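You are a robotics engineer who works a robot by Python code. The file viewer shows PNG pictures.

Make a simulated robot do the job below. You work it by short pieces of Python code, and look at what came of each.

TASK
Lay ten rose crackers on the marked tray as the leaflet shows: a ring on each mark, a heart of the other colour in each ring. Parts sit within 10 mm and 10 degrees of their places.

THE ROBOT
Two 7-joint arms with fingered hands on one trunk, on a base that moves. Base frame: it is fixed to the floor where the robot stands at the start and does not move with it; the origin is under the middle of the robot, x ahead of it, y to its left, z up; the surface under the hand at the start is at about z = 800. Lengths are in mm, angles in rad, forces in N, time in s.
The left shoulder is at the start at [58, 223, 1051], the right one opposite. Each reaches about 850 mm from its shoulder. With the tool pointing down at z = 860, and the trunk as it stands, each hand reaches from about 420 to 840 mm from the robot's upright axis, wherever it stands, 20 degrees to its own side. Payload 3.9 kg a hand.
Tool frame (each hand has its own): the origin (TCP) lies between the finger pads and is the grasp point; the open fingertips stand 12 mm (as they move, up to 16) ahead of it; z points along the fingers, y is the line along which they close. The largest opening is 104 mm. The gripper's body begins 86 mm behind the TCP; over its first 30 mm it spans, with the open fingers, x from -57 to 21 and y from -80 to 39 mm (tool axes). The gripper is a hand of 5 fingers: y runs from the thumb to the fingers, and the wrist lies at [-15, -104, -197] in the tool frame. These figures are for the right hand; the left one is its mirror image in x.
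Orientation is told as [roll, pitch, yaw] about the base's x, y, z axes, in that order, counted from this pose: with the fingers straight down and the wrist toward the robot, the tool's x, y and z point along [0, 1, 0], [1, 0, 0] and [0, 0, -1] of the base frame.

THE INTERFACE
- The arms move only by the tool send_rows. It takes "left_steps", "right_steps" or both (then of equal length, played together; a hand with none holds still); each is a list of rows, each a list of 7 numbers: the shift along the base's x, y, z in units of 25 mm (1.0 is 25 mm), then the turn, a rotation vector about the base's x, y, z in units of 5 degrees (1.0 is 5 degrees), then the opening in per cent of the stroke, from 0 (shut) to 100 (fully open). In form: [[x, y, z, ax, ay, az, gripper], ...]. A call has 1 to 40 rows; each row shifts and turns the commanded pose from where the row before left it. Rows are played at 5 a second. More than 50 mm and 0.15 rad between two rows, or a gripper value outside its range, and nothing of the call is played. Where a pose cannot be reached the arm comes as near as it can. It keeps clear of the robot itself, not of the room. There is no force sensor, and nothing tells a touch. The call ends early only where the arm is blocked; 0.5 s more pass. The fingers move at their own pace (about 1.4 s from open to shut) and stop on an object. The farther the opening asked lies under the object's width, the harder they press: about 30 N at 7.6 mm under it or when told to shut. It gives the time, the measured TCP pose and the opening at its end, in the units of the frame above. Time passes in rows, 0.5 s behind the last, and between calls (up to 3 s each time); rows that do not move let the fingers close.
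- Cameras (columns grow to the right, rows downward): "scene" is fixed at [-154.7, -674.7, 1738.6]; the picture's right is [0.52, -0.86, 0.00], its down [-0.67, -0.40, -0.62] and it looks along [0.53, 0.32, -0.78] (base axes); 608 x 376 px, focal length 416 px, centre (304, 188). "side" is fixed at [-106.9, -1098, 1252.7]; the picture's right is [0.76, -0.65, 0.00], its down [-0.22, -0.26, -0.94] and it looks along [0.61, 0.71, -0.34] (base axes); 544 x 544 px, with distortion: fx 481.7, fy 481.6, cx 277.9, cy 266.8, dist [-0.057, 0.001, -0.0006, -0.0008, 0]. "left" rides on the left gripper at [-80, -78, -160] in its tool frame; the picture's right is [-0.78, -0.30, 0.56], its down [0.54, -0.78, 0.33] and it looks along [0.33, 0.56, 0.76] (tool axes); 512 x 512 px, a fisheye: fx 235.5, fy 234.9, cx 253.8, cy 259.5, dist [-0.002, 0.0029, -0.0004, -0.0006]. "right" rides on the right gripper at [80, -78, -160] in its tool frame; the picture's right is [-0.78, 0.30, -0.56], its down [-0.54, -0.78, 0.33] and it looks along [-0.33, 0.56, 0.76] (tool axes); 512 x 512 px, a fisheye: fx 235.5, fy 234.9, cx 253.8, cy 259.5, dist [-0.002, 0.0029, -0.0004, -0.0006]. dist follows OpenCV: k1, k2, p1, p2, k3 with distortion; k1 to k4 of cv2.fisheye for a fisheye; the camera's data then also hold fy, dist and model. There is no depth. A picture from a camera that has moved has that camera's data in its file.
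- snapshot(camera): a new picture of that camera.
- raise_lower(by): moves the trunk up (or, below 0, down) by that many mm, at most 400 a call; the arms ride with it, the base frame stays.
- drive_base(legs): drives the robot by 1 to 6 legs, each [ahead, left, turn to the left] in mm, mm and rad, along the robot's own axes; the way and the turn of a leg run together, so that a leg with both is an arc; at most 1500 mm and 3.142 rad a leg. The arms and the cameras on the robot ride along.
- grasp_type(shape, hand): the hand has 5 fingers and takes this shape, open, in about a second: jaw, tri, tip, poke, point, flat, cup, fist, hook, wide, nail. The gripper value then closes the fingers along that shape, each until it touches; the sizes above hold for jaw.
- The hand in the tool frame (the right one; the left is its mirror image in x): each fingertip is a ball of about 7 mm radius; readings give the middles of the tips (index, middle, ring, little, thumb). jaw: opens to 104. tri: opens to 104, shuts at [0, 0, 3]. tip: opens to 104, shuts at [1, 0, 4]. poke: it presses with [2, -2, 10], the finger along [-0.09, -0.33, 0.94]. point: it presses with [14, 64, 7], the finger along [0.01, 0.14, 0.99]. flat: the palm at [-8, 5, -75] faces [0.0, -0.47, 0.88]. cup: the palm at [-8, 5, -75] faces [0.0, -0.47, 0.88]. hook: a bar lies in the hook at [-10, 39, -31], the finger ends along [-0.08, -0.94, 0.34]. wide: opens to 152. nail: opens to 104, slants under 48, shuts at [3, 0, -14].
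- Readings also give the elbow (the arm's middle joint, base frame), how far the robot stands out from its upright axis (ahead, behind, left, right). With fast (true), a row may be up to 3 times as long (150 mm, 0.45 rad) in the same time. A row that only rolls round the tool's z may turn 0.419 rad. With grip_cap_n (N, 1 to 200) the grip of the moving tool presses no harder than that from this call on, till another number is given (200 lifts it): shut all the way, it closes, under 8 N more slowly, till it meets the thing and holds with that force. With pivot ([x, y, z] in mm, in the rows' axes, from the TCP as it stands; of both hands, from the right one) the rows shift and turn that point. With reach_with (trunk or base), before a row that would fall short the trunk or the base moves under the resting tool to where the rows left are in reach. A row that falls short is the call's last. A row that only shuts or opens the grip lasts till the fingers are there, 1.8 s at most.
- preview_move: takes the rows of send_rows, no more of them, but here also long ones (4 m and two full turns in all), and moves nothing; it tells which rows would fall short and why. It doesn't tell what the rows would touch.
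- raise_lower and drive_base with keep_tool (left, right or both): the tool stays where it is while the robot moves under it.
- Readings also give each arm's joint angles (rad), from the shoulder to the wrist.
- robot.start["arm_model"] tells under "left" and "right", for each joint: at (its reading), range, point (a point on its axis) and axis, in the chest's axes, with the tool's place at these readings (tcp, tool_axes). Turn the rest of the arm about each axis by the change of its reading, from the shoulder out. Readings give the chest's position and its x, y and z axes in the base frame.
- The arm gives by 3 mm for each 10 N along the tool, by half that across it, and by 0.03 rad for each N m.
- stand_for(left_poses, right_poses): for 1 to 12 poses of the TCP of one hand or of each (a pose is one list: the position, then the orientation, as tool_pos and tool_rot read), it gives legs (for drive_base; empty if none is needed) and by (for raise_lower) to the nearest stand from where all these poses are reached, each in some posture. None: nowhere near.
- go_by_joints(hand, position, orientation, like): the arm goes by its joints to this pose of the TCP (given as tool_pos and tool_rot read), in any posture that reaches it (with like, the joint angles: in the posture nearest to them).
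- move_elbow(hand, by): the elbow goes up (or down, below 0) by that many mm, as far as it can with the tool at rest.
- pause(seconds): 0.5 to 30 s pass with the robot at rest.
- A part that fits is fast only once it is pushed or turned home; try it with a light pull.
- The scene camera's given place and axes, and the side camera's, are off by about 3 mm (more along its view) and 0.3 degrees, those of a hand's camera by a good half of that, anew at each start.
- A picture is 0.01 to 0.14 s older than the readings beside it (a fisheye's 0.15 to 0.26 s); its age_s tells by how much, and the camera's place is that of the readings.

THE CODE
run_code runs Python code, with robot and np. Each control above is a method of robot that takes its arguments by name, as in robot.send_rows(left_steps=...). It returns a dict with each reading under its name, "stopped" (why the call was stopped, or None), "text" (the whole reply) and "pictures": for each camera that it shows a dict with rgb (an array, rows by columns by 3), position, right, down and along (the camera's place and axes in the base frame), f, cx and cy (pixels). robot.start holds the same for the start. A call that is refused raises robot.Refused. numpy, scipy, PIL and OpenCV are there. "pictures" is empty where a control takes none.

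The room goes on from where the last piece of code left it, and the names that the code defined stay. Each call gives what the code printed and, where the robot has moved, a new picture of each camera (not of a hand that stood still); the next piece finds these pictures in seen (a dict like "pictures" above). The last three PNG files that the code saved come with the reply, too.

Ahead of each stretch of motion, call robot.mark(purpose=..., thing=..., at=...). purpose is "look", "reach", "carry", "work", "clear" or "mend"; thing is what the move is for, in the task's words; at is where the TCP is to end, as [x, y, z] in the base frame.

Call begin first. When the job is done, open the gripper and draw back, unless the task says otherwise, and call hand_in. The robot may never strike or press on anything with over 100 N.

Request:
begin()

```text
The code runs in /workdir/runs/start0.
time_s: 0.0
left_tool_pos: [503.1, -27.1, 1118.1]
left_tool_rot: [0.001, 0.0, 0.002]
left_gripper_width: 103.6
left_shape: jaw
left_fingertips: [[-6.2, 57.9, 3.7], [10.8, 59.2, 4.4], [27.7, 59.4, -0.1], [42.7, 57.0, -19.3], [0.1, -58.8, 2.3]]
left_joint angles: [2.0, 0.101, -1.016, 1.491, 1.103, -2.011, 1.175]
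left_elbow: [368.6, 239.3, 1143.6]
right_tool_pos: [317.2, -392.3, 1069.8]
right_tool_rot: [0.001, 0.003, 0.001]
right_gripper_width: 103.6
right_shape: jaw
right_fingertips: [[6.2, 58.5, 3.2], [-11.1, 58.1, 3.7], [-27.5, 58.5, 0.4], [-42.9, 57.2, -18.7], [0.1, -59.3, 2.1]]
right_joint angles: [0.274, 1.497, 0.881, 2.197, 1.723, -1.883, 0.6]
right_elbow: [70.8, -549.4, 1043.9]
trunk travel left (down, up): [-175.0, 216.0]
robot x, y, heading: [-2.3, -0.6, 0.0]
stands out: [579.0, 424.0, 308.0, 621.0]
chest position: [18.5, -1.6, 1056.0]
chest axes: [[0.9858, 0.0004, -0.1676], [0.0, 1.0, 0.0021], [0.1676, -0.0021, 0.9858]]
at 0 s; pictures: scene, right, left, side
```

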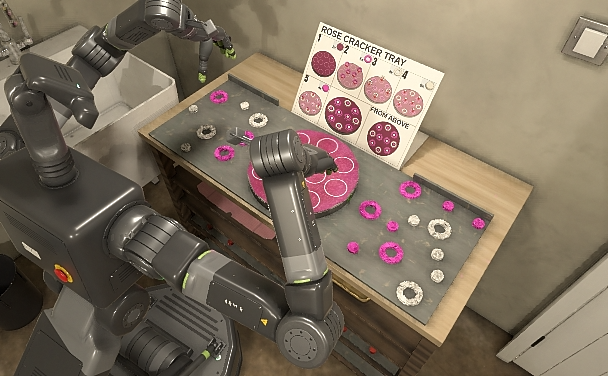

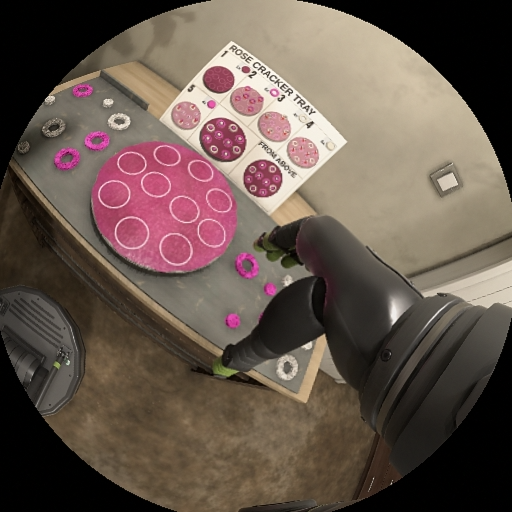

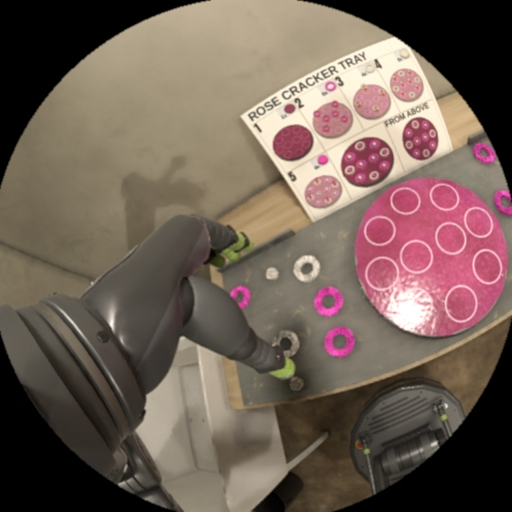

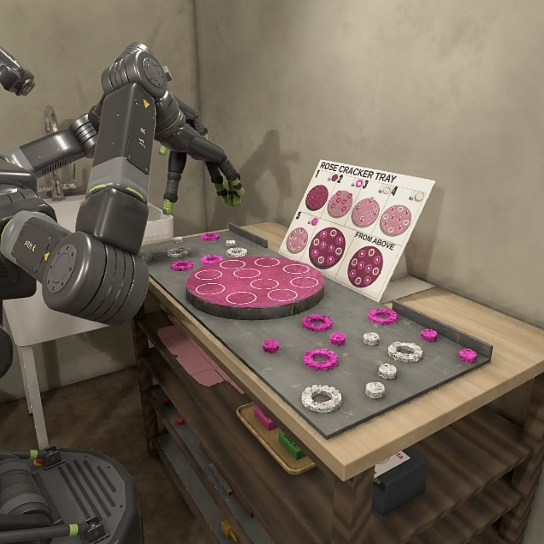

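```python
import numpy as np, cv2, json, os
from PIL import Image
print(robot.start.keys())
P0=robot.start['pictures']
for k,p in P0.items():
    print(k,{a:(b if a!='rgb' else b.shape) for a,b in p.items()})
print(robot.start['arm_model'])
def crop(p,x0,y0,x1,y1,s,name):
    im=p['rgb'] if isinstance(p,dict) else p
    im=np.ascontiguousarray(im[y0:y1,x0:x1]).astype(np.uint8)
    im=cv2.resize(im,None,fx=s,fy=s,interpolation=cv2.INTER_CUBIC)
    Image.fromarray(im).save(name)
crop(P0['scene'],285,15,455,175,6,'a.png')
crop(P0['left'],235,30,460,230,5,'b.png')
crop(P0['side'],275,150,445,310,6,'c.png')
```

```text
dict_keys(['stopped', 'text', 'time_s', 'left_tool_pos', 'left_tool_rot', 'left_gripper_width', 'left_shape', 'left_fingertips', 'left_joint angles', 'left_elbow', 'right_tool_pos', 'right_tool_rot', 'right_gripper_width', 'right_shape', 'right_fingertips', 'right_joint angles', 'right_elbow', 'trunk travel left (down, up)', 'robot x, y, heading', 'stands out', 'chest position', 'chest axes', 'pictures', 'arm_model'])
scene {'position': array([-154.7, -674.7, 1738.6]), 'right': array([ 0.5168, -0.8561,  0.    ]), 'down': array([-0.6703, -0.4046, -0.6221]), 'along': array([ 0.5326,  0.3215, -0.7829]), 'f': 415.6, 'cx': 304.0, 'cy': 188.0, 'age_s': 0.08, 'rgb': (376, 608, 3)}
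right {'position': array([ 239.8, -312.2, 1230.9]), 'right': array([ 0.2973, -0.7765,  0.5555]), 'down': array([-0.7768, -0.535 , -0.332 ]), 'along': array([ 0.555 , -0.3328, -0.7623]), 'f': 235.5, 'cx': 253.8, 'cy': 259.5, 'fy': 234.9, 'dist': array([-0.002 ,  0.0029, -0.0004, -0.0006]), 'model': 'fisheye', 'age_s': 0.205, 'rgb': (512, 512, 3)}
left {'position': array([ 426.2, -107.6, 1278.5]), 'right': array([-0.2961, -0.7766, -0.5561]), 'down': array([-0.7786,  0.5334, -0.3305]), 'along': array([ 0.5533,  0.3351, -0.7626]), 'f': 235.5, 'cx': 253.8, 'cy': 259.5, 'fy': 234.9, 'dist': array([-0.002 ,  0.0029, -0.0004, -0.0006]), 'model': 'fisheye', 'age_s': 0.231, 'rgb': (512, 512, 3)}
side {'position': array([ -106.9, -1098. ,  1252.7]), 'right': array([ 0.7587, -0.6514,  0.    ]), 'down': array([-0.2236, -0.2604, -0.9393]), 'along': array([ 0.6118,  0.7127, -0.3432]), 'f': 481.7, 'cx': 277.9, 'cy': 266.8, 'fy': 481.6, 'dist': array([-0.057 ,  0.001 , -0.0006, -0.0008,  0.    ]), 'model': 'radial', 'age_s': 0.073, 'rgb': (544, 544, 3)}
{'left': {'at': [2.00032, 0.10053, -1.01491, 1.48999, 1.10322, -2.01044, 1.17513], 'range': [[-1.15192, 2.96706], [-0.40143, 2.56563], [-2.56563, 2.56563], [0.03491, 2.51327], [-2.86234, 2.86234], [-2.00713, 2.00713], [-3.00197, 3.00197]], 'point': [[38.8, 155.7, 0.2], [38.8, 225.3, 0.0], [127.7, 235.2, 40.8], [332.2, 241.4, 146.3], [343.7, 164.2, 206.9], [329.3, -7.2, 319.7], [369.3, -7.3, 281.9]], 'axis': [[-0.0004, -1.0, 0.0021], [-0.4174, 0.002, 0.9087], [-0.9042, -0.1009, -0.4151], [0.4025, -0.5267, -0.7487], [0.0697, 0.8331, -0.5486], [-0.6334, -0.3879, -0.6696], [-0.7271, 0.002, 0.6866]], 'slides': [False, False, False, False, False, False, False], 'tcp': [465.3, -22.7, 142.8], 'tool_axes': [[-0.0004, 1.0, -0.0034], [0.9859, 0.001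, 0.1675], [0.1675, -0.0033, -0.9859]]}, 'right': {'at': [0.27489, 1.49714, 0.88069, 2.19719, 1.72281, -1.88391, 0.60092], 'range': [[-1.15192, 2.96706], [-0.40143, 2.56563], [-2.56563, 2.56563], [0.03491, 2.51327], [-2.86234, 2.86234], [-2.00713, 2.00713], [-3.00197, 3.00197]], 'point': [[38.7, -151.3, 0.8], [38.7, -220.8, 0.9], [40.6, -318.9, -5.8], [53.2, -548.7, -3.3], [88.7, -513.2, 81.8], [153.4, -402.2, 242.3], [193.4, -402.3, 204.5]], 'axis': [[-0.0004, -1.0, 0.0021], [-0.9622, -0.0002, -0.2725], [0.0197, -0.9974, -0.0687], [-0.915, -0.0457, 0.4008], [0.3149, 0.5401, 0.7804], [0.3878, -0.8237, 0.4136], [0.7272, -0.0024, -0.6864]], 'slides': [False, False, False, False, False, False, False], 'tcp': [289.5, -387.8, 65.3], 'tool_axes': [[0.0004, 1.0, -0.003], [0.9858, 0.0001, 0.1676], [0.1676, -0.0031, -0.9858]]}}
at 0 s; pictures: a.png, b.png, c.png
```

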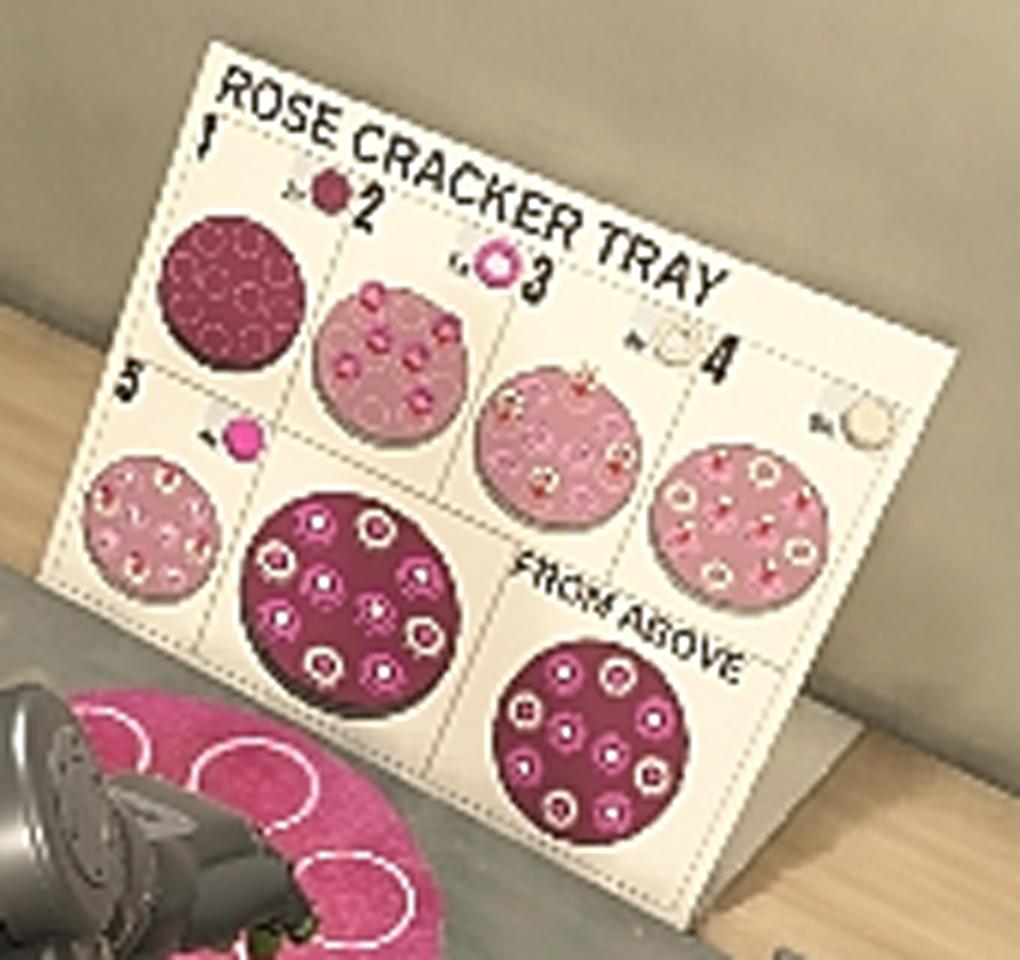

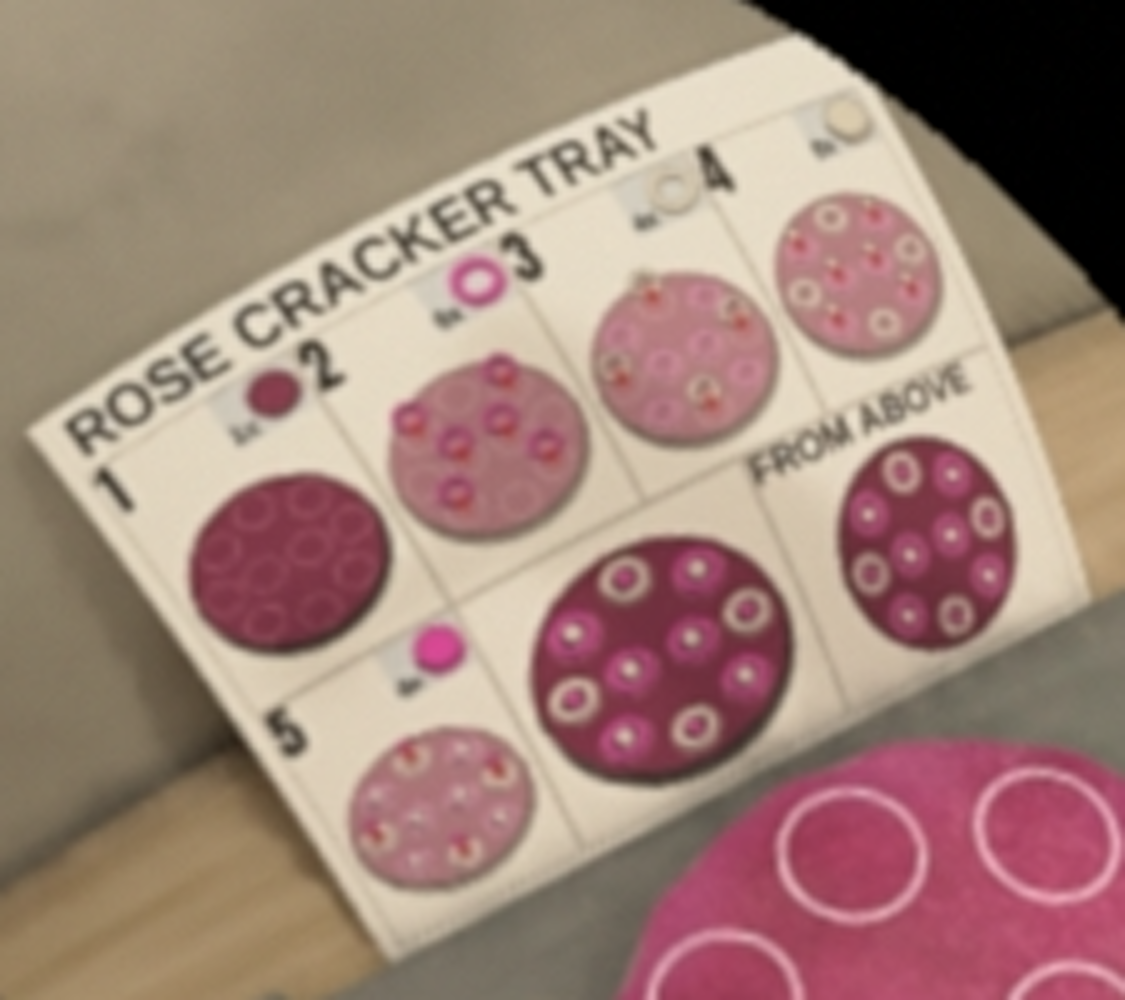

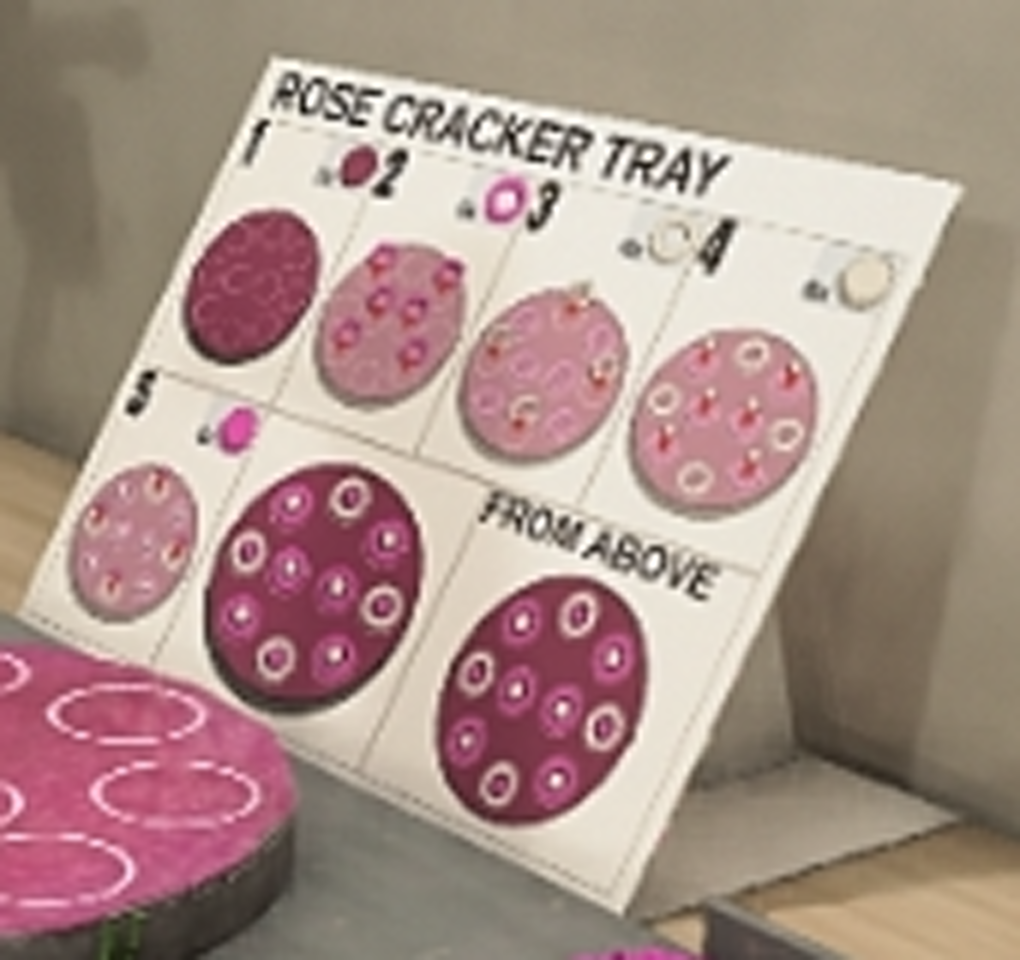

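```python
lib = r'''
import numpy as np, cv2
from PIL import Image
from scipy.spatial.transform import Rotation as Rot
def camR(p):
    R=np.array([p['right'],p['down'],p['along']],float)
    U,S,Vt=np.linalg.svd(R); return U@Vt
def proj(p,X):
    X=np.asarray(X,float); sh=X.shape[:-1]; X=X.reshape(-1,3)
    c=(X-np.asarray(p['position']))@camR(p).T
    fx=p['f']; fy=p.get('fy',fx); m=p.get('model')
    if m=='fisheye':
        r=np.hypot(c[:,0],c[:,1])+1e-12; th=np.arctan2(r,c[:,2]); k=p['dist']
        td=th*(1+k[0]*th**2+k[1]*th**4+k[2]*th**6+k[3]*th**8)
        x=td*c[:,0]/r; y=td*c[:,1]/r
    else:
        x=c[:,0]/c[:,2]; y=c[:,1]/c[:,2]
        if m=='radial':
            k1,k2,p1,p2,k3=p['dist']; r2=x*x+y*y; d=1+k1*r2+k2*r2**2+k3*r2**3
            x,y=x*d+2*p1*x*y+p2*(r2+2*x*x), y*d+p1*(r2+2*y*y)+2*p2*x*y
    return np.stack([fx*x+p['cx'],fy*y+p['cy']],-1).reshape(sh+(2,))
def ray(p,uv):
    uv=np.asarray(uv,float); sh=uv.shape[:-1]; uv=uv.reshape(-1,2)
    fx=p['f']; fy=p.get('fy',fx); m=p.get('model')
    x=(uv[:,0]-p['cx'])/fx; y=(uv[:,1]-p['cy'])/fy
    if m=='fisheye':
        td=np.hypot(x,y)+1e-12; th=td.copy(); k=p['dist']
        for i in range(10): th=td/(1+k[0]*th**2+k[1]*th**4+k[2]*th**6+k[3]*th**8)
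        c=np.stack([np.sin(th)*x/td,np.sin(th)*y/td,np.cos(th)],-1)
    else:
        if m=='radial':
            k1,k2,p1,p2,k3=p['dist']; x0,y0=x.copy(),y.copy()
            for i in range(15):
                r2=x*x+y*y; d=1+k1*r2+k2*r2**2+k3*r2**3
                x,y=(x0-2*p1*x*y-p2*(r2+2*x*x))/d,(y0-p1*(r2+2*y*y)-2*p2*x*y)/d
        c=np.stack([x,y,np.ones_like(x)],-1); c/=np.linalg.norm(c,axis=1)[:,None]
    return (c@camR(p)).reshape(sh+(3,))
def onz(p,uv,z):
    d=ray(p,uv); o=np.asarray(p['position'],float)
    return o+d*((z-o[2])/d[...,2])[...,None]
def tri(obs):
    A=np.zeros((3,3)); b=np.zeros(3)
    for p,uv in obs:
        d=ray(p,uv); M=np.eye(3)-np.outer(d,d); A+=M; b+=M@np.asarray(p['position'])
    X=np.linalg.solve(A,b)
    return X,[np.round(proj(p,X)-np.asarray(uv),1) for p,uv in obs]
def ortho(p,z,x0,x1,y0,y1,s=1.0,grid=0):
    # picture: up = +x, left = +y
    xs=x1-(np.arange(int((x1-x0)*s)))/s; ys=y1-(np.arange(int((y1-y0)*s)))/s
    Y,X=np.meshgrid(ys,xs); P=np.stack([X,Y,np.full_like(X,z)],-1)
    uv=proj(p,P).astype(np.float32)
    im=cv2.remap(np.ascontiguousarray(p['rgb']).astype(np.uint8),uv[...,0],uv[...,1],cv2.INTER_CUBIC)
    if grid:
        for x in range(int(np.ceil(x0/grid)*grid),int(x1),grid):
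            r=int(round((x1-x)*s)); cv2.line(im,(0,r),(8,r),(255,255,0),1); cv2.putText(im,str(x),(10,r+4),0,0.4,(255,255,0),1)
            for y in range(int(np.ceil(y0/grid)*grid),int(y1),grid):
                c=int(round((y1-y)*s)); cv2.drawMarker(im,(c,r),(255,255,0),cv2.MARKER_CROSS,5,1)
        for y in range(int(np.ceil(y0/grid)*grid),int(y1),grid):
            c=int(round((y1-y)*s)); cv2.putText(im,str(y),(c-14,12),0,0.4,(255,255,0),1)
    return im
def save(im,name): Image.fromarray(np.ascontiguousarray(im)).save(name)
def crop(p,x0,y0,x1,y1,s,name=None):
    im=p['rgb'] if isinstance(p,dict) else p
    im=np.ascontiguousarray(im[y0:y1,x0:x1]).astype(np.uint8)
    im=cv2.resize(im,None,fx=s,fy=s,interpolation=cv2.INTER_CUBIC)
    if name: save(im,name)
    return im
'''
open('lib.py','w').write(lib); exec(lib)
ims=[ortho(P0[k],800,200,750,-850,200,1.1,50) for k in ['scene','side','left','right']]
save(np.vstack(ims[:2]),'a.png'); save(np.vstack(ims[2:]),'b.png')
```

```text
at 0 s; pictures: a.png, b.png
```

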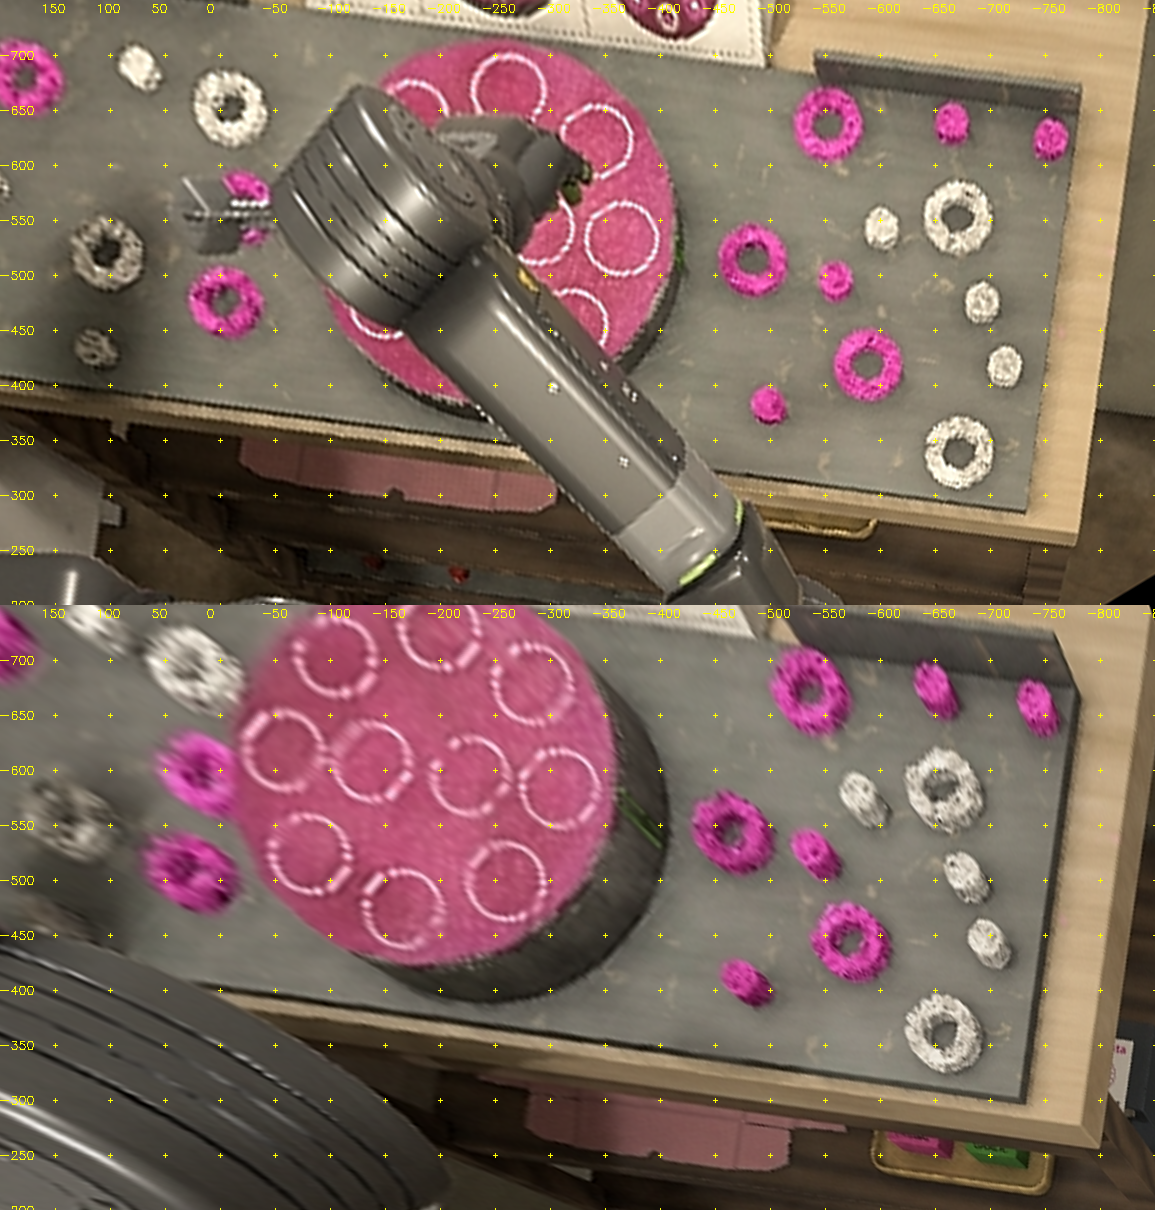

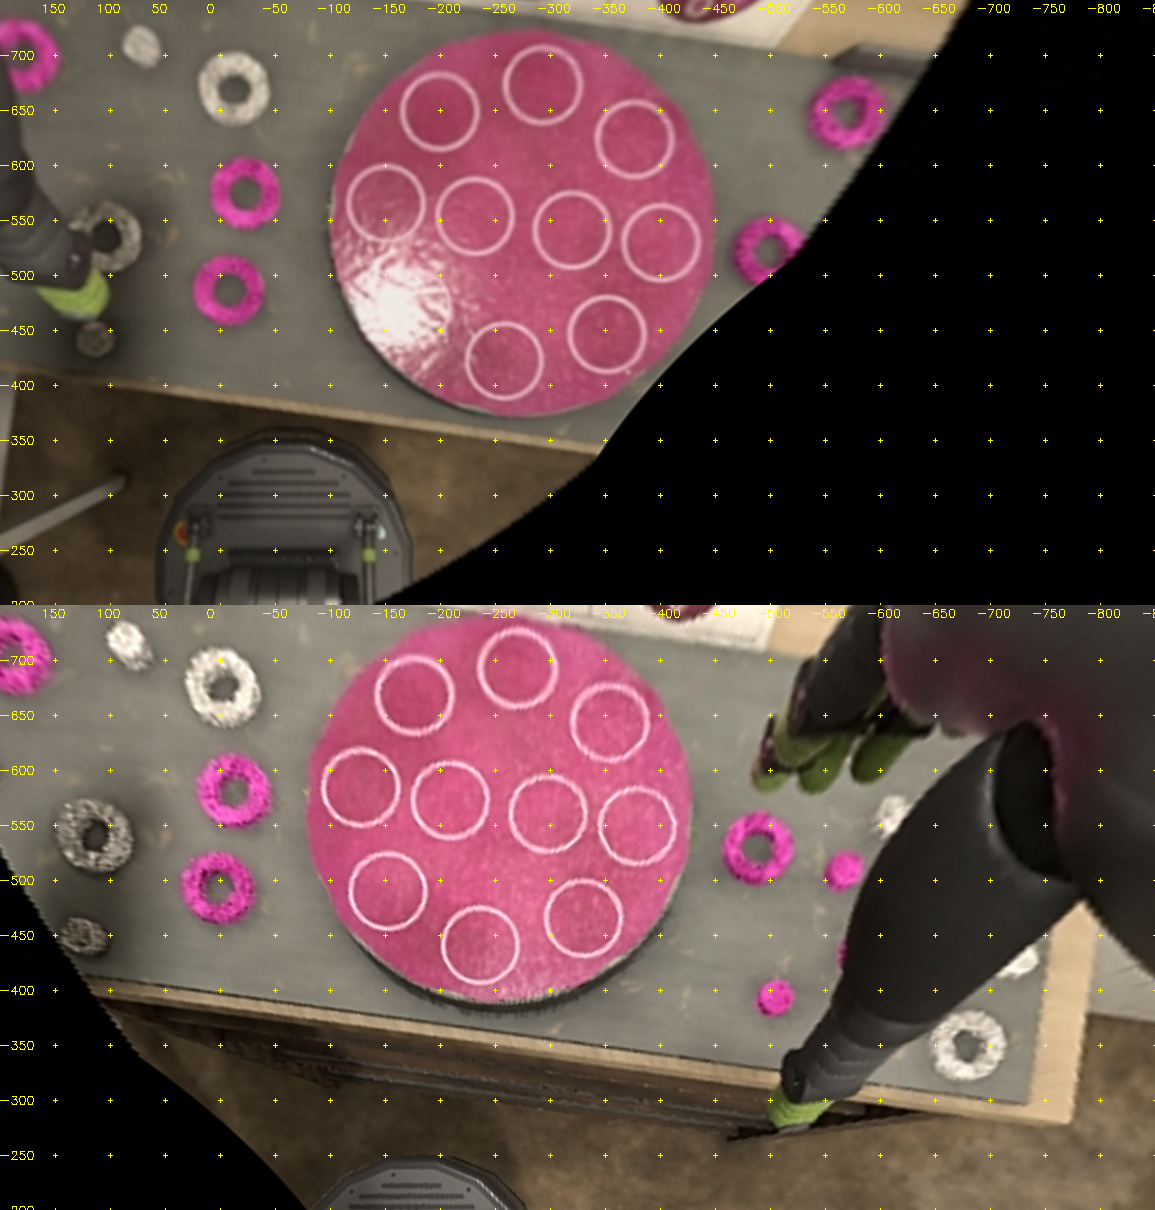

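```python
crop(P0['side'],250,295,490,425,5,'a.png')
crop(P0['scene'],155,75,285,175,8,'b.png')
crop(P0['side'],130,220,340,330,6,'c.png')
```

```text
at 0 s; pictures: a.png, b.png, c.png
```

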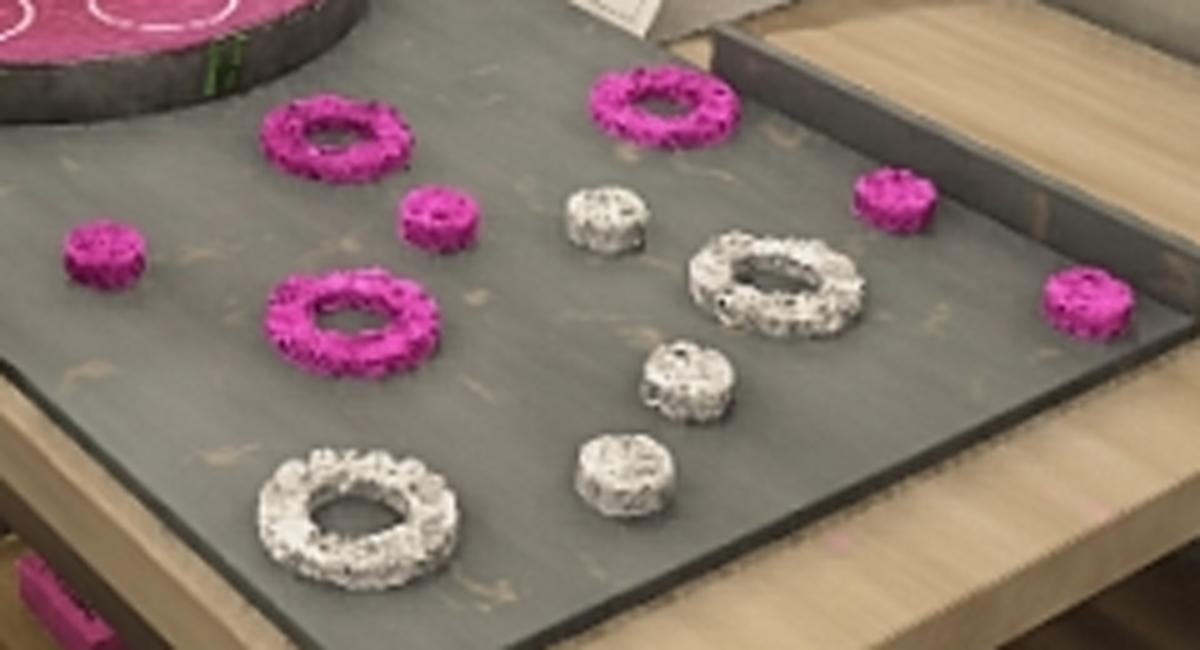

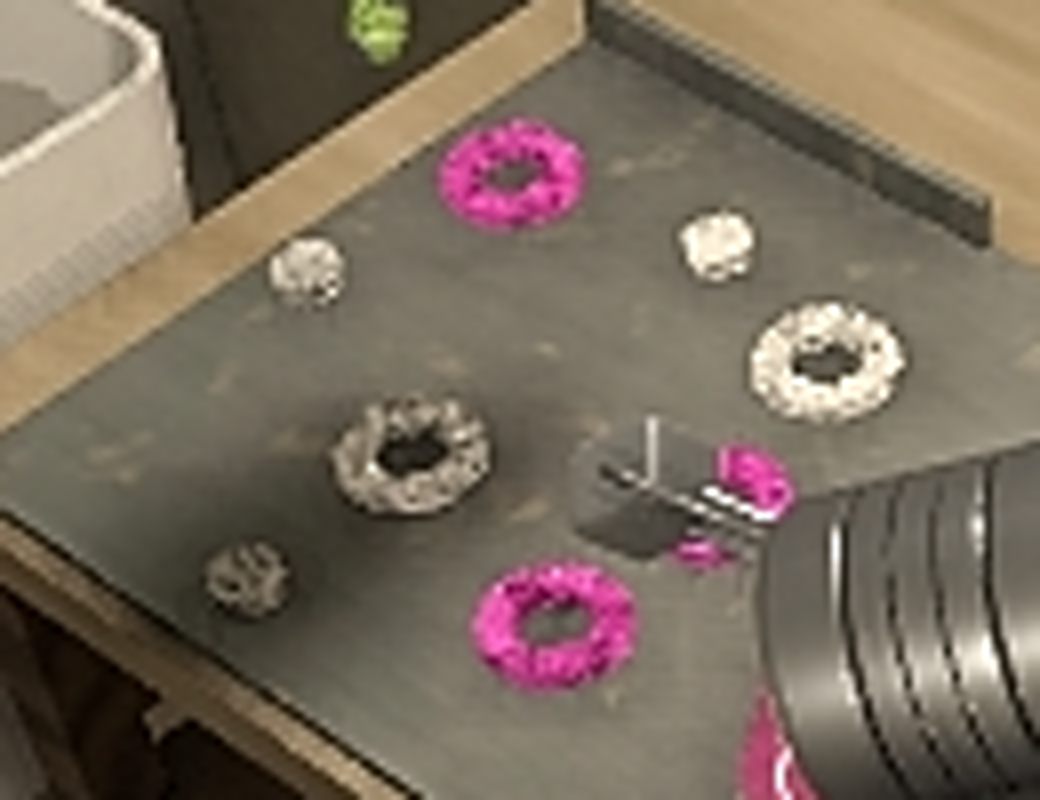

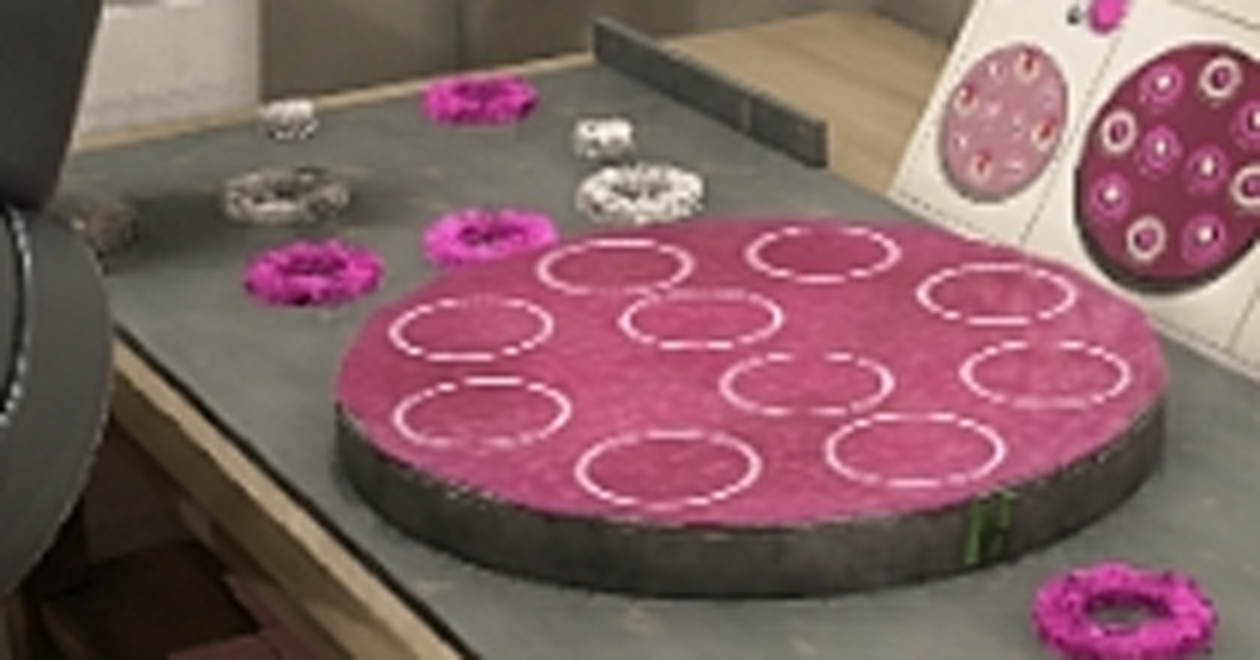

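```python
from scipy.optimize import least_squares, minimize
from scipy.ndimage import map_coordinates, gaussian_filter
# mark guesses from the right camera's z=800 ortho
g={'FL':(415,695),'F':(517,669),'FR':(609,722),'L':(361,787),'iL':(450,800),'iR':(548,813),'R':(637,825),'NL':(388,891),'N':(481,944),'NR':(583,917)}
ZT=830
M0={}
for k,(c,r) in g.items():
    X=np.array([750-(r-605)/1.1,200-c/1.1,800]); uv=proj(P0['right'],X); M0[k]=onz(P0['right'],uv,ZT)
def fitmark(p,c,z,r0=32.5,rng=8):
    im=p['rgb'][...,1].astype(float); im=gaussian_filter(im,0.6)
    a=np.linspace(0,2*np.pi,90,endpoint=False); e=np.stack([np.cos(a),np.sin(a),0*a],-1)
    def val(x,y,r):
        uv=proj(p,np.array([x,y,z])+r*e); return map_coordinates(im,[uv[:,1],uv[:,0]],order=3,prefilter=False,mode='nearest')
    def cost(v): return -np.mean(val(*v)-0.5*val(v[0],v[1],v[2]-5)-0.5*val(v[0],v[1],v[2]+5))
    best=min(((cost([c[0]+dx,c[1]+dy,r0]),dx,dy) for dx in np.arange(-rng,rng+1,2) for dy in np.arange(-rng,rng+1,2)))
    s=minimize(cost,[c[0]+best[1],c[1]+best[2],r0],method='Nelder-Mead',options=dict(xatol=0.02,fatol=1e-3,initial_simplex=np.array([c[0]+best[1],c[1]+best[2],r0])+np.vstack([np.zeros(3),np.eye(3)])))
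    return s.x,-s.fun
MO={}
for cam in ['right','left','side','scene']:
    for k in M0:
        if cam=='scene' and k not in ('F','FR','R'): continue
        if cam=='left' and k=='NL': continue
        v,sc=fitmark(P0[cam],M0[k],ZT,rng=14)
        MO[cam,k]=proj(P0[cam],[v[0],v[1],ZT]); print(cam,k,v.round(1),round(sc,1))
for k in M0:
    print(k,tri([(P0[c],MO[c,k]) for c in P0 if (c,k) in MO]))
```

```text
right FL [ 638.2 -185.9   31.4] 52.2
right F [ 661.  -273.2   31.4] 47.6
right FR [ 615.2 -351.2   31.3] 45.3
right L [ 560.2 -140.4   31.5] 60.9
right iL [ 549.7 -216.1   31.5] 59.0
right iR [ 538.2 -298.8   31.5] 56.8
right R [ 527.8 -374.1   31.3] 54.1
right NL [ 472.7 -163.4   31.5] 70.8
right N [ 427.  -241.6   31.5] 71.8
right NR [ 449.8 -328.8   31.4] 67.8
left FL [ 634.8 -193.7   31.5] 50.2
left F [ 657.4 -281.6   31.6] 45.2
left FR [ 611.2 -359.6   31.5] 43.9
left L [ 556.5 -147.8   31.7] 47.7
left iL [ 545.7 -223.7   31.6] 51.2
left iR [ 533.9 -306.5   31.6] 52.4
left R [ 523.2 -382.1   31.5] 46.5
left N [ 422.4 -248.6   31.6] 55.8
left NR [ 445.2 -336.2   31.5] 55.6
side FL [ 649.8 -171.2   31.5] 21.2
side F [ 672.7 -258.8   31.7] 23.5
side FR [ 626.5 -337.7   31.6] 23.8
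side L [ 570.1 -126.4   31.5] 21.9
side iL [ 560.4 -201.3   31.6] 23.5
side iR [ 548.5 -284.5   31.6] 23.4
side R [ 537.9 -360.7   31.6] 28.8
side NL [ 482.  -149.2   31.5] 24.4
side N [ 435.9 -227.6   31.7] 28.0
side NR [ 458.6 -315.4   31.7] 32.1
scene F [ 641.5 -275.3   30.8] 35.9
scene FR [ 597.5 -352.9   30.2] 36.4
scene R [ 511.2 -374.7   30.9] 52.4
FL (array([ 631.10577791, -190.82791802,  838.96534306]), [array([1.1, 0.1]), array([-0.6,  0.1]), array([-0.8,  0.2])])
F (array([ 649.90632355, -276.58354062,  837.10354732]), [array([ 1.8, -3.2]), array([0.2, 1.5]), array([0.3, 1.8]), array([-1.9,  1.3])])
FR (array([ 605.56610205, -353.37560923,  836.61109842]), [array([ 1.6, -3.2]), array([0.4, 1.7]), array([0.1, 1.6]), array([-1.8,  1.5])])
L (array([ 554.25086333, -146.11429548,  838.91899941]), [array([1. , 0.1]), array([-0.5,  0.1]), array([-0.7,  0.1])])
iL (array([ 543.7929572 , -220.30985428,  839.26521967]), [array([1.1, 0.1]), array([-0.5,  0.1]), array([-0.8,  0.1])])
iR (array([ 532.54285215, -301.28505127,  839.08551195]), [array([1.1, 0.3]), array([-0.7,  0. ]), array([-0.9,  0.1])])
R (array([ 519.49149651, -375.58657678,  836.40410437]), [array([ 1.8, -3.3]), array([0.2, 1.9]), array([-0.1,  1.6]), array([-1.9,  1.5])])
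NL (array([ 469.846955  , -166.48511219,  837.43558701]), [array([ 0.6, -0.4]), array([-0.5,  0.2])])
N (array([ 423.26898985, -244.91845372,  839.14815868]), [array([0.9, 0.3]), array([-0.5, -0.1]), array([-0.7, -0.1])])
NR (array([ 445.67419172, -330.45695608,  838.87364918]), [array([1. , 0.4]), array([-0.7, -0. ]), array([-0.8, -0.1])])
at 0 s; pictures: none, as the robot has not moved
```

```python
parts0={'pr1':(675,160),'pr2':(570,-20),'pr3':(478,-10),'pr4':(637,-550),'pr5':(512,-485),'pr6':(420,-588),
'wr1':(650,-15),'wr2':(520,93),'wr3':(553,-670),'wr4':(340,-672),
'wh1':(690,63),'wh2':(580,195),'wh3':(435,103),'wh4':(543,-600),'wh5':(476,-692),'wh6':(418,-712),
'ph1':(383,-497),'ph2':(495,-558),'ph3':(638,-664),'ph4':(625,-754)}
from scipy import ndimage as ndi
def score(rgb,col):
    f=rgb.astype(float)
    if col=='p': return (f[...,0]+f[...,2])/2-f[...,1]
    return f.mean(-1)
def seg(p,X,col,R,up=6):
    a=np.linspace(0,2*np.pi,40); 
    ring=np.concatenate([np.stack([X[0]+(R+14)*np.cos(a),X[1]+(R+14)*np.sin(a),0*a+X[2]+dz],-1) for dz in (-8,8)])
    uv=proj(p,ring); x0,y0=np.floor(uv.min(0)).astype(int)-1; x1,y1=np.ceil(uv.max(0)).astype(int)+2
    H,W=p['rgb'].shape[:2]
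    if x0<0 or y0<0 or x1>W or y1>H: return None
    im=cv2.resize(np.ascontiguousarray(p['rgb'][y0:y1,x0:x1]),None,fx=up,fy=up,interpolation=cv2.INTER_CUBIC)
    s=score(im,col); bg=np.median(np.concatenate([s[0],s[-1],s[:,0],s[:,-1]])); fg=np.percentile(s,90 if R>20 else 95)
    m=s>bg+(fg-bg)*(0.42 if col=='p' else 0.25)
    m=ndi.binary_closing(m,iterations=up//2)
    lab,n=ndi.label(m)
    if n==0: return None
    c=(proj(p,X)-[x0,y0]+0.5)*up-0.5
    best=max(range(1,n+1),key=lambda i:(lab==i).sum()/(1+ (np.linalg.norm(np.argwhere(lab==i).mean(0)[::-1]-c)/(4*up))**2))
    m=(lab==best).astype(np.uint8)
    cs,_=cv2.findContours(m,cv2.RETR_EXTERNAL,cv2.CHAIN_APPROX_NONE); hull=cv2.convexHull(max(cs,key=len))
    mm=cv2.moments(hull); cen=np.array([mm['m10'],mm['m01']])/mm['m00']
    vis=im.copy(); cv2.drawContours(vis,[hull],0,(0,255,0),1)
    return dict(c=(cen+0.5)/up-0.5+[x0,y0],hull=(hull[:,0]+0.5)/up-0.5+[x0,y0],vis=vis,area=mm['m00']/up/up)
def sheet(vs,n=10,sz=120):
    t=[]
    for name,v in vs:
        s=sz/max(v.shape[:2]); v=cv2.resize(v,None,fx=s,fy=s,interpolation=cv2.INTER_AREA); o=np.zeros((sz,sz,3),np.uint8); o[:v.shape[0],:v.shape[1]]=v[:sz,:sz]
        cv2.putText(o,name,(2,sz-4),0,0.4,(255,255,0),1); t.append(o)
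    while len(t)%n: t.append(np.zeros((sz,sz,3),np.uint8))
    return np.vstack([np.hstack(t[i:i+n]) for i in range(0,len(t),n)])
SG={}; vs=[]
for cam in P0:
    for k,(x,y) in parts0.items():
        X=np.array([x,y,800.]) if cam=='scene' else np.array([x+7,y-2,814.])
        r=seg(P0[cam],X,k[0],31 if k[1]=='r' else 14)
        if r: SG[cam,k]=r; vs.append((cam[:2]+' '+k,r['vis']))
save(sheet(vs,10,130),'a.png')
```

```text
at 0 s; pictures: a.png
```

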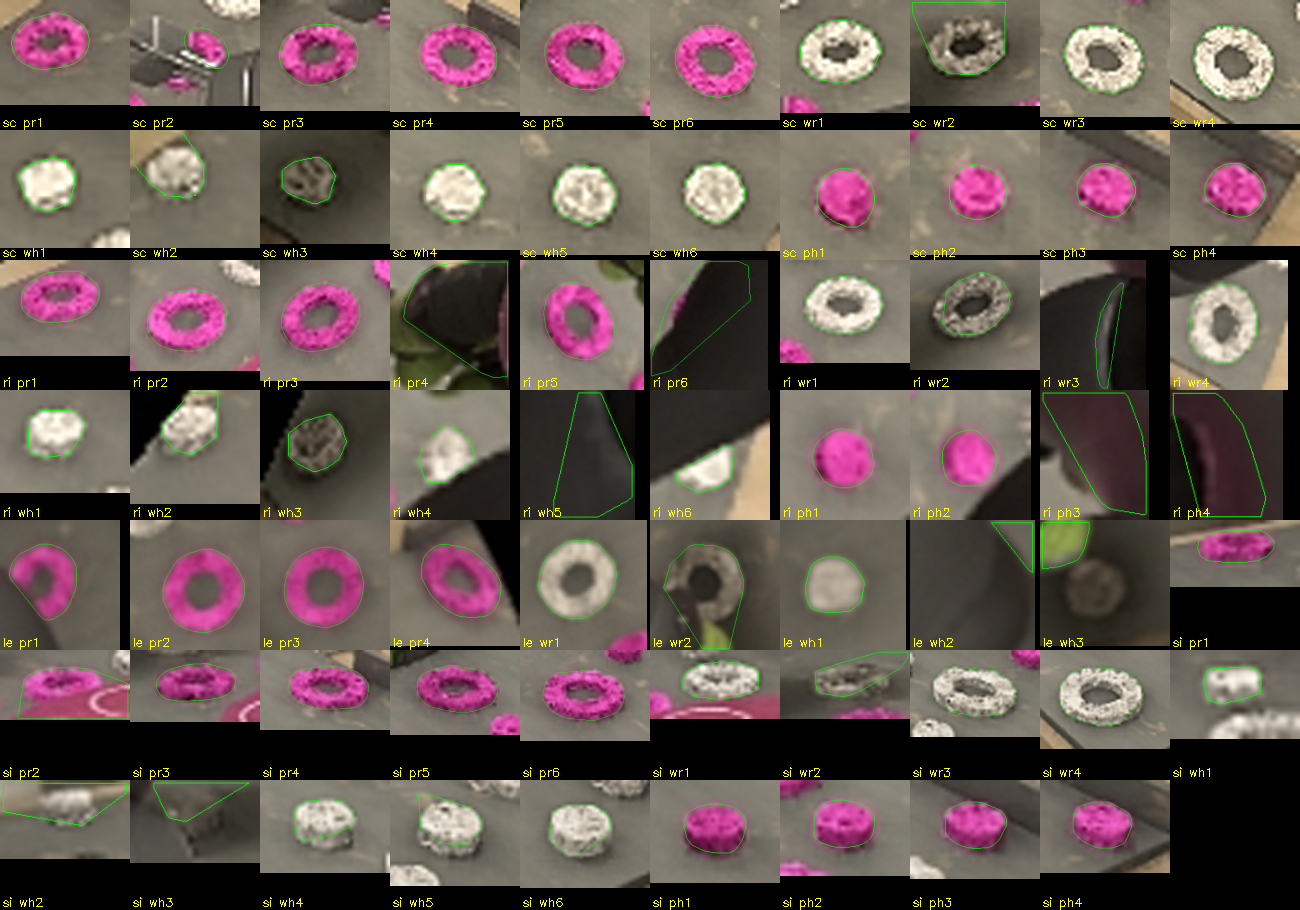

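```python
good={'scene':'pr1 pr3 pr4 pr5 pr6 wr1 wr3 wr4 wh1 wh3 wh4 wh5 wh6 ph1 ph2 ph3 ph4'.split(),
'right':'pr1 pr2 pr3 pr5 wr1 wr2 wr4 wh1 wh3 ph1 ph2'.split(),
'left':'pr2 pr3 pr4 wr1 wh1'.split(),
'side':'pr1 pr3 pr4 pr5 pr6 wr1 wr3 wr4 wh1 wh4 wh6 ph1 ph2 ph3 ph4'.split()}
OB=[(c,k,SG[c,k]['c'],0.25 if k[0]=='p' else 0.45) for c in good for k in good[c]]
OB+=[('scene','wh2',np.array([155+(308+.5)/8-.5,75+(272+.5)/8-.5]),0.5),('scene','wr2',np.array([155+(412+.5)/8-.5,75+(455+.5)/8-.5]),0.5),
('side','wh2',np.array([130+(290+.5)/6-.5,220+(120+.5)/6-.5]),0.6),('side','wr2',np.array([130+(287+.5)/6-.5,220+(196+.5)/6-.5]),0.6),('side','wh5',np.array([250+(688+.5)/5-.5,295+(382+.5)/5-.5]),0.5)]
for k in ('F','FR','R'):
    v,sc=fitmark(P0['scene'],M0[k]+[-16,0,0],ZT,rng=8); MO['scene',k]=proj(P0['scene'],[v[0],v[1],ZT]); print(k,v,sc)
OB+=[(c,k,uv,0.15 if c!='scene' else 0.4) for (c,k),uv in MO.items()]
def adj(p,d):
    q=dict(p); R=camR(p)
    q['position']=np.asarray(p['position'])+d[:3]@R
    R2=Rot.from_rotvec(d[3:6]).as_matrix()@R
    q['right'],q['down'],q['along']=R2; return q
cams=['scene','side','left','right']; names=list(parts0)+list(M0)
sig={'scene':np.array([3,3,5,.005,.005,.005]),'side':np.array([3,3,5,.005,.005,.005]),'left':np.array([1.7,1.7,2.7,.003,.003,.003]),'right':np.array([1.7,1.7,2.7,.003,.003,.003])}
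def unpack(v):
    D={c:v[6*i:6*i+6]*sig[c] for i,c in enumerate(cams)}; zr,zh,zt=v[24:27]
    X={k:np.array([v[27+2*i],v[28+2*i],zt if k in M0 else (zr if k[1]=='r' else zh)]) for i,k in enumerate(names)}
    return D,X
def res(v):
    D,X=unpack(v); Q={c:adj(P0[c],D[c]) for c in cams}
    return np.concatenate([v[:24]]+[(proj(Q[c],X[k])-uv)/s for c,k,uv,s in OB])
v0=np.concatenate([np.zeros(24),[812,814,838],np.array([parts0[k] if k in parts0 else M0[k][:2] for k in names]).ravel()])
s=least_squares(res,v0,loss='soft_l1',f_scale=2)
D,X=unpack(s.x); print(s.cost, s.x[:24].reshape(4,6).round(2), s.x[24:27])
cov=np.linalg.inv(s.jac.T@s.jac); sd=np.sqrt(np.diag(cov)); print(sd[24:27])
for i,k in enumerate(names): print(k,X[k].round(1),sd[27+2*i:29+2*i].round(1))
Q={c:adj(P0[c],D[c]) for c in cams}
for c,k,uv,sg in OB:
    r=proj(Q[c],X[k])-uv
    if np.abs(r).max()>0.4: print('res',c,k,r.round(2))
# sizes
for c in good:
    for k in good[c]:
        h=SG[c,k]['hull']; d=ray(Q[c],h); o=Q[c]['position']; a=X[k]-o; L=np.linalg.norm(a); a/=L
        u=np.cross(a,[0,0,1]); u/=np.linalg.norm(u); w=np.cross(u,a)
        pts=d*(L/(d@a))[:,None]; wu=np.ptp(pts@u); ww=np.ptp(pts@w); el=np.arcsin(-a[2])
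        print(c,k,'D %.1f  H %.1f  elev %.0f'%(wu,(ww-wu*np.sin(el))/np.cos(el),np.degrees(el)))
```

```text
F [ 641.49180264 -275.2523819    30.80969392] 35.904086101678445
FR [ 597.53164095 -352.87761739   30.15021219] 36.410283676803175
R [ 511.20557876 -374.72951163   30.88939986] 52.36386215237512
12.718101191069405 [[ 0.05 -0.75  0.28 -1.62 -1.09 -0.74]
 [ 0.15  0.42  0.41  0.17  0.38 -0.46]
 [-0.37  0.48  0.75  0.39 -0.07  0.73]
 [ 0.78  0.67 -0.4   0.45 -0.66 -0.21]] [812.73567085 815.34824867 836.9883129 ]
[2.41329777 2.3889772  2.32423216]
pr1 [690.8 172.5 812.7] [2.8 2.8]
pr2 [569.8 -24.3 812.7] [2.2 2. ]
pr3 [485.   -9.9 812.7] [1.9 2. ]
pr4 [ 642.3 -554.9  812.7] [2.3 1.8]
pr5 [ 519.2 -486.2  812.7] [1.9 1.6]
pr6 [ 423.8 -589.8  812.7] [1.8 1.8]
wr1 [662.  -13.9 812.7] [2.5 2.2]
wr2 [532.9  98.1 812.7] [2.4 2.7]
wr3 [ 556.7 -671.6  812.7] [2.3 2.1]
wr4 [ 344.1 -670.8  812.7] [1.7 2. ]
wh1 [697.6  66.5 815.3] [2.8 2.5]
wh2 [594.1 203.7 815.3] [3.  3.5]
wh3 [442.5 106.8 815.3] [2.2 2.7]
wh4 [ 546.5 -601.5  815.3] [2.4 2. ]
wh5 [ 477.6 -693.1  815.3] [2.1 2.1]
wh6 [ 420.1 -712.1  815.3] [2.  2.1]
ph1 [ 386.7 -500.1  815.3] [1.7 1.6]
ph2 [ 498.2 -561.2  815.3] [1.9 1.7]
ph3 [ 640.1 -666.6  815.3] [2.4 2.1]
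ph4 [ 625.  -755.6  815.3] [2.5 2.3]
FL [ 631.6 -190.4  837. ] [2.2 1.6]
F [ 653.9 -276.5  837. ] [2.3 1.5]
FR [ 608.9 -353.3  837. ] [2.1 1.5]
L [ 554.7 -145.6  837. ] [2.  1.6]
iL [ 544.3 -220.   837. ] [2.  1.5]
iR [ 532.9 -301.4  837. ] [1.9 1.4]
R [ 522.6 -375.7  837. ] [1.9 1.5]
NL [ 468.5 -168.   837. ] [1.8 1.6]
N [ 423.4 -244.9  837. ] [1.7 1.4]
NR [ 445.7 -330.8  837. ] [1.7 1.4]
res side wh4 [0.17 0.68]
res side wh2 [-0.23 -0.47]
scene pr1 D 63.4  H 6.5  elev 38
scene pr3 D 62.1  H 5.7  elev 45
scene pr4 D 62.5  H 6.4  elev 49
scene pr5 D 62.1  H 6.2  elev 53
scene pr6 D 61.6  H 6.1  elev 58
scene wr1 D 63.3  H 7.7  elev 41
scene wr3 D 61.6  H 10.5  elev 53
scene wr4 D 61.2  H 8.1  elev 62
scene wh1 D 30.5  H 11.1  elev 39
scene wh3 D 30.3  H 7.4  elev 43
scene wh4 D 30.5  H 10.5  elev 53
scene wh5 D 30.0  H 10.9  elev 56
scene wh6 D 30.6  H 9.2  elev 58
scene ph1 D 29.7  H 7.7  elev 58
scene ph2 D 30.3  H 7.2  elev 54
scene ph3 D 30.1  H 7.8  elev 49
scene ph4 D 30.6  H 8.0  elev 50
right pr1 D 62.4  H 8.0  elev 32
right pr2 D 62.1  H 4.8  elev 44
right pr3 D 61.4  H 6.0  elev 47
right pr5 D 61.9  H 2.4  elev 52
right wr1 D 61.9  H 8.2  elev 39
right wr2 D 53.8  H 14.7  elev 40
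right wr4 D 60.9  H 5.9  elev 48
right wh1 D 30.1  H 10.2  elev 35
right wh3 D 30.1  H 7.9  elev 42
right ph1 D 30.0  H 7.4  elev 60
right ph2 D 30.3  H 8.7  elev 49
left pr2 D 62.1  H 1.0  elev 70
left pr3 D 61.4  H 3.1  elev 76
left pr4 D 63.1  H 8.1  elev 43
left wr1 D 62.5  H 6.3  elev 61
left wh1 D 31.7  H 11.3  elev 55
side pr1 D 61.7  H 10.0  elev 16
side pr3 D 61.1  H 8.9  elev 19
side pr4 D 61.4  H 9.1  elev 25
side pr5 D 60.7  H 9.0  elev 27
side pr6 D 61.0  H 7.3  elev 31
side wr1 D 60.9  H 11.8  elev 18
side wr3 D 61.6  H 6.6  elev 29
side wr4 D 60.5  H 7.5  elev 35
side wh1 D 29.6  H 10.2  elev 17
side wh4 D 30.5  H 8.6  elev 28
side wh6 D 29.2  H 11.1  elev 34
side ph1 D 29.5  H 10.1  elev 29
side ph2 D 29.6  H 10.3  elev 28
side ph3 D 29.7  H 11.0  elev 27
side ph4 D 29.4  H 12.1  elev 28
at 0 s; pictures: none, as the robot has not moved
```

```python
def face(p,X,half=40,s=6,grid=5):
    # view of a plane through X square to the line of sight, true scale
    o=np.asarray(p['position']); a=X-o; a/=np.linalg.norm(a); u=np.cross(a,[0,0,1]); u/=np.linalg.norm(u); w=np.cross(u,a)
    t=(np.arange(2*half*s)-half*s)/s; U,W=np.meshgrid(t,-t)
    uv=proj(p,X+U[...,None]*u+W[...,None]*w).astype(np.float32)
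    im=cv2.remap(np.ascontiguousarray(p['rgb']),uv[...,0],uv[...,1],cv2.INTER_LANCZOS4)
    for i in range(-half,half,grid):
        c=int((i+half)*s); L=14 if i%10==0 else 7
        cv2.line(im,(c,0),(c,L),(255,255,0),1); cv2.line(im,(0,c),(L,c),(255,255,0),1)
    cv2.putText(im,'el %.0f'%np.degrees(np.arcsin(-a[2])),(20,35),0,0.5,(255,255,0),1)
    return im
r1=np.hstack([face(Q['side'],X[k],40,5) for k in ['wr4','pr6','wr3']])
r2=np.hstack([face(Q['side'],X[k],20,10) for k in ['wh6','ph1','ph4']])
r3=np.hstack([face(Q[c],X[k],40,5) for c,k in [('left','pr3'),('left','wr1'),('scene','wr4')]])
save(np.vstack([r1,r2,r3]),'a.png')
# leaflet, rectified
def lf(c,x0,y0,s,pts): return [np.array([x0+(x+.5)/s-.5,y0+(y+.5)/s-.5]) for x,y in pts]
cs=lf('scene',285,15,6,[(213,38),(960,350),(690,928),(38,577)]); cd=lf('side',275,150,6,[(272,55),(965,186),(622,916),(18,612)]); cl=lf('left',235,30,5,[(25,432),(797,35),(1088,600),(398,962)])
LC=[tri([(Q['scene'],a),(Q['side'],b),(Q['left'],c)])[0] for a,b,c in zip(cs,cd,cl)]
print(np.round(LC))
u=np.linspace(0,1,900); v=np.linspace(0,1,620); U,V=np.meshgrid(u,v); U=U[...,None]; V=V[...,None]
Pts=(1-V)*((1-U)*LC[0]+U*LC[1])+V*((1-U)*LC[3]+U*LC[2])
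o=[]
for c in ['right','side']:
    uv=proj(Q[c],Pts).astype(np.float32); o.append(cv2.remap(np.ascontiguousarray(Q[c]['rgb']),uv[...,0],uv[...,1],cv2.INTER_LANCZOS4))
save(np.vstack(o),'b.png')
```

```text
[[ 911.  -99. 1065.]
 [ 867. -510. 1058.]
 [ 706. -497.  805.]
 [ 758.  -83.  810.]]
at 0 s; pictures: a.png, b.png
```

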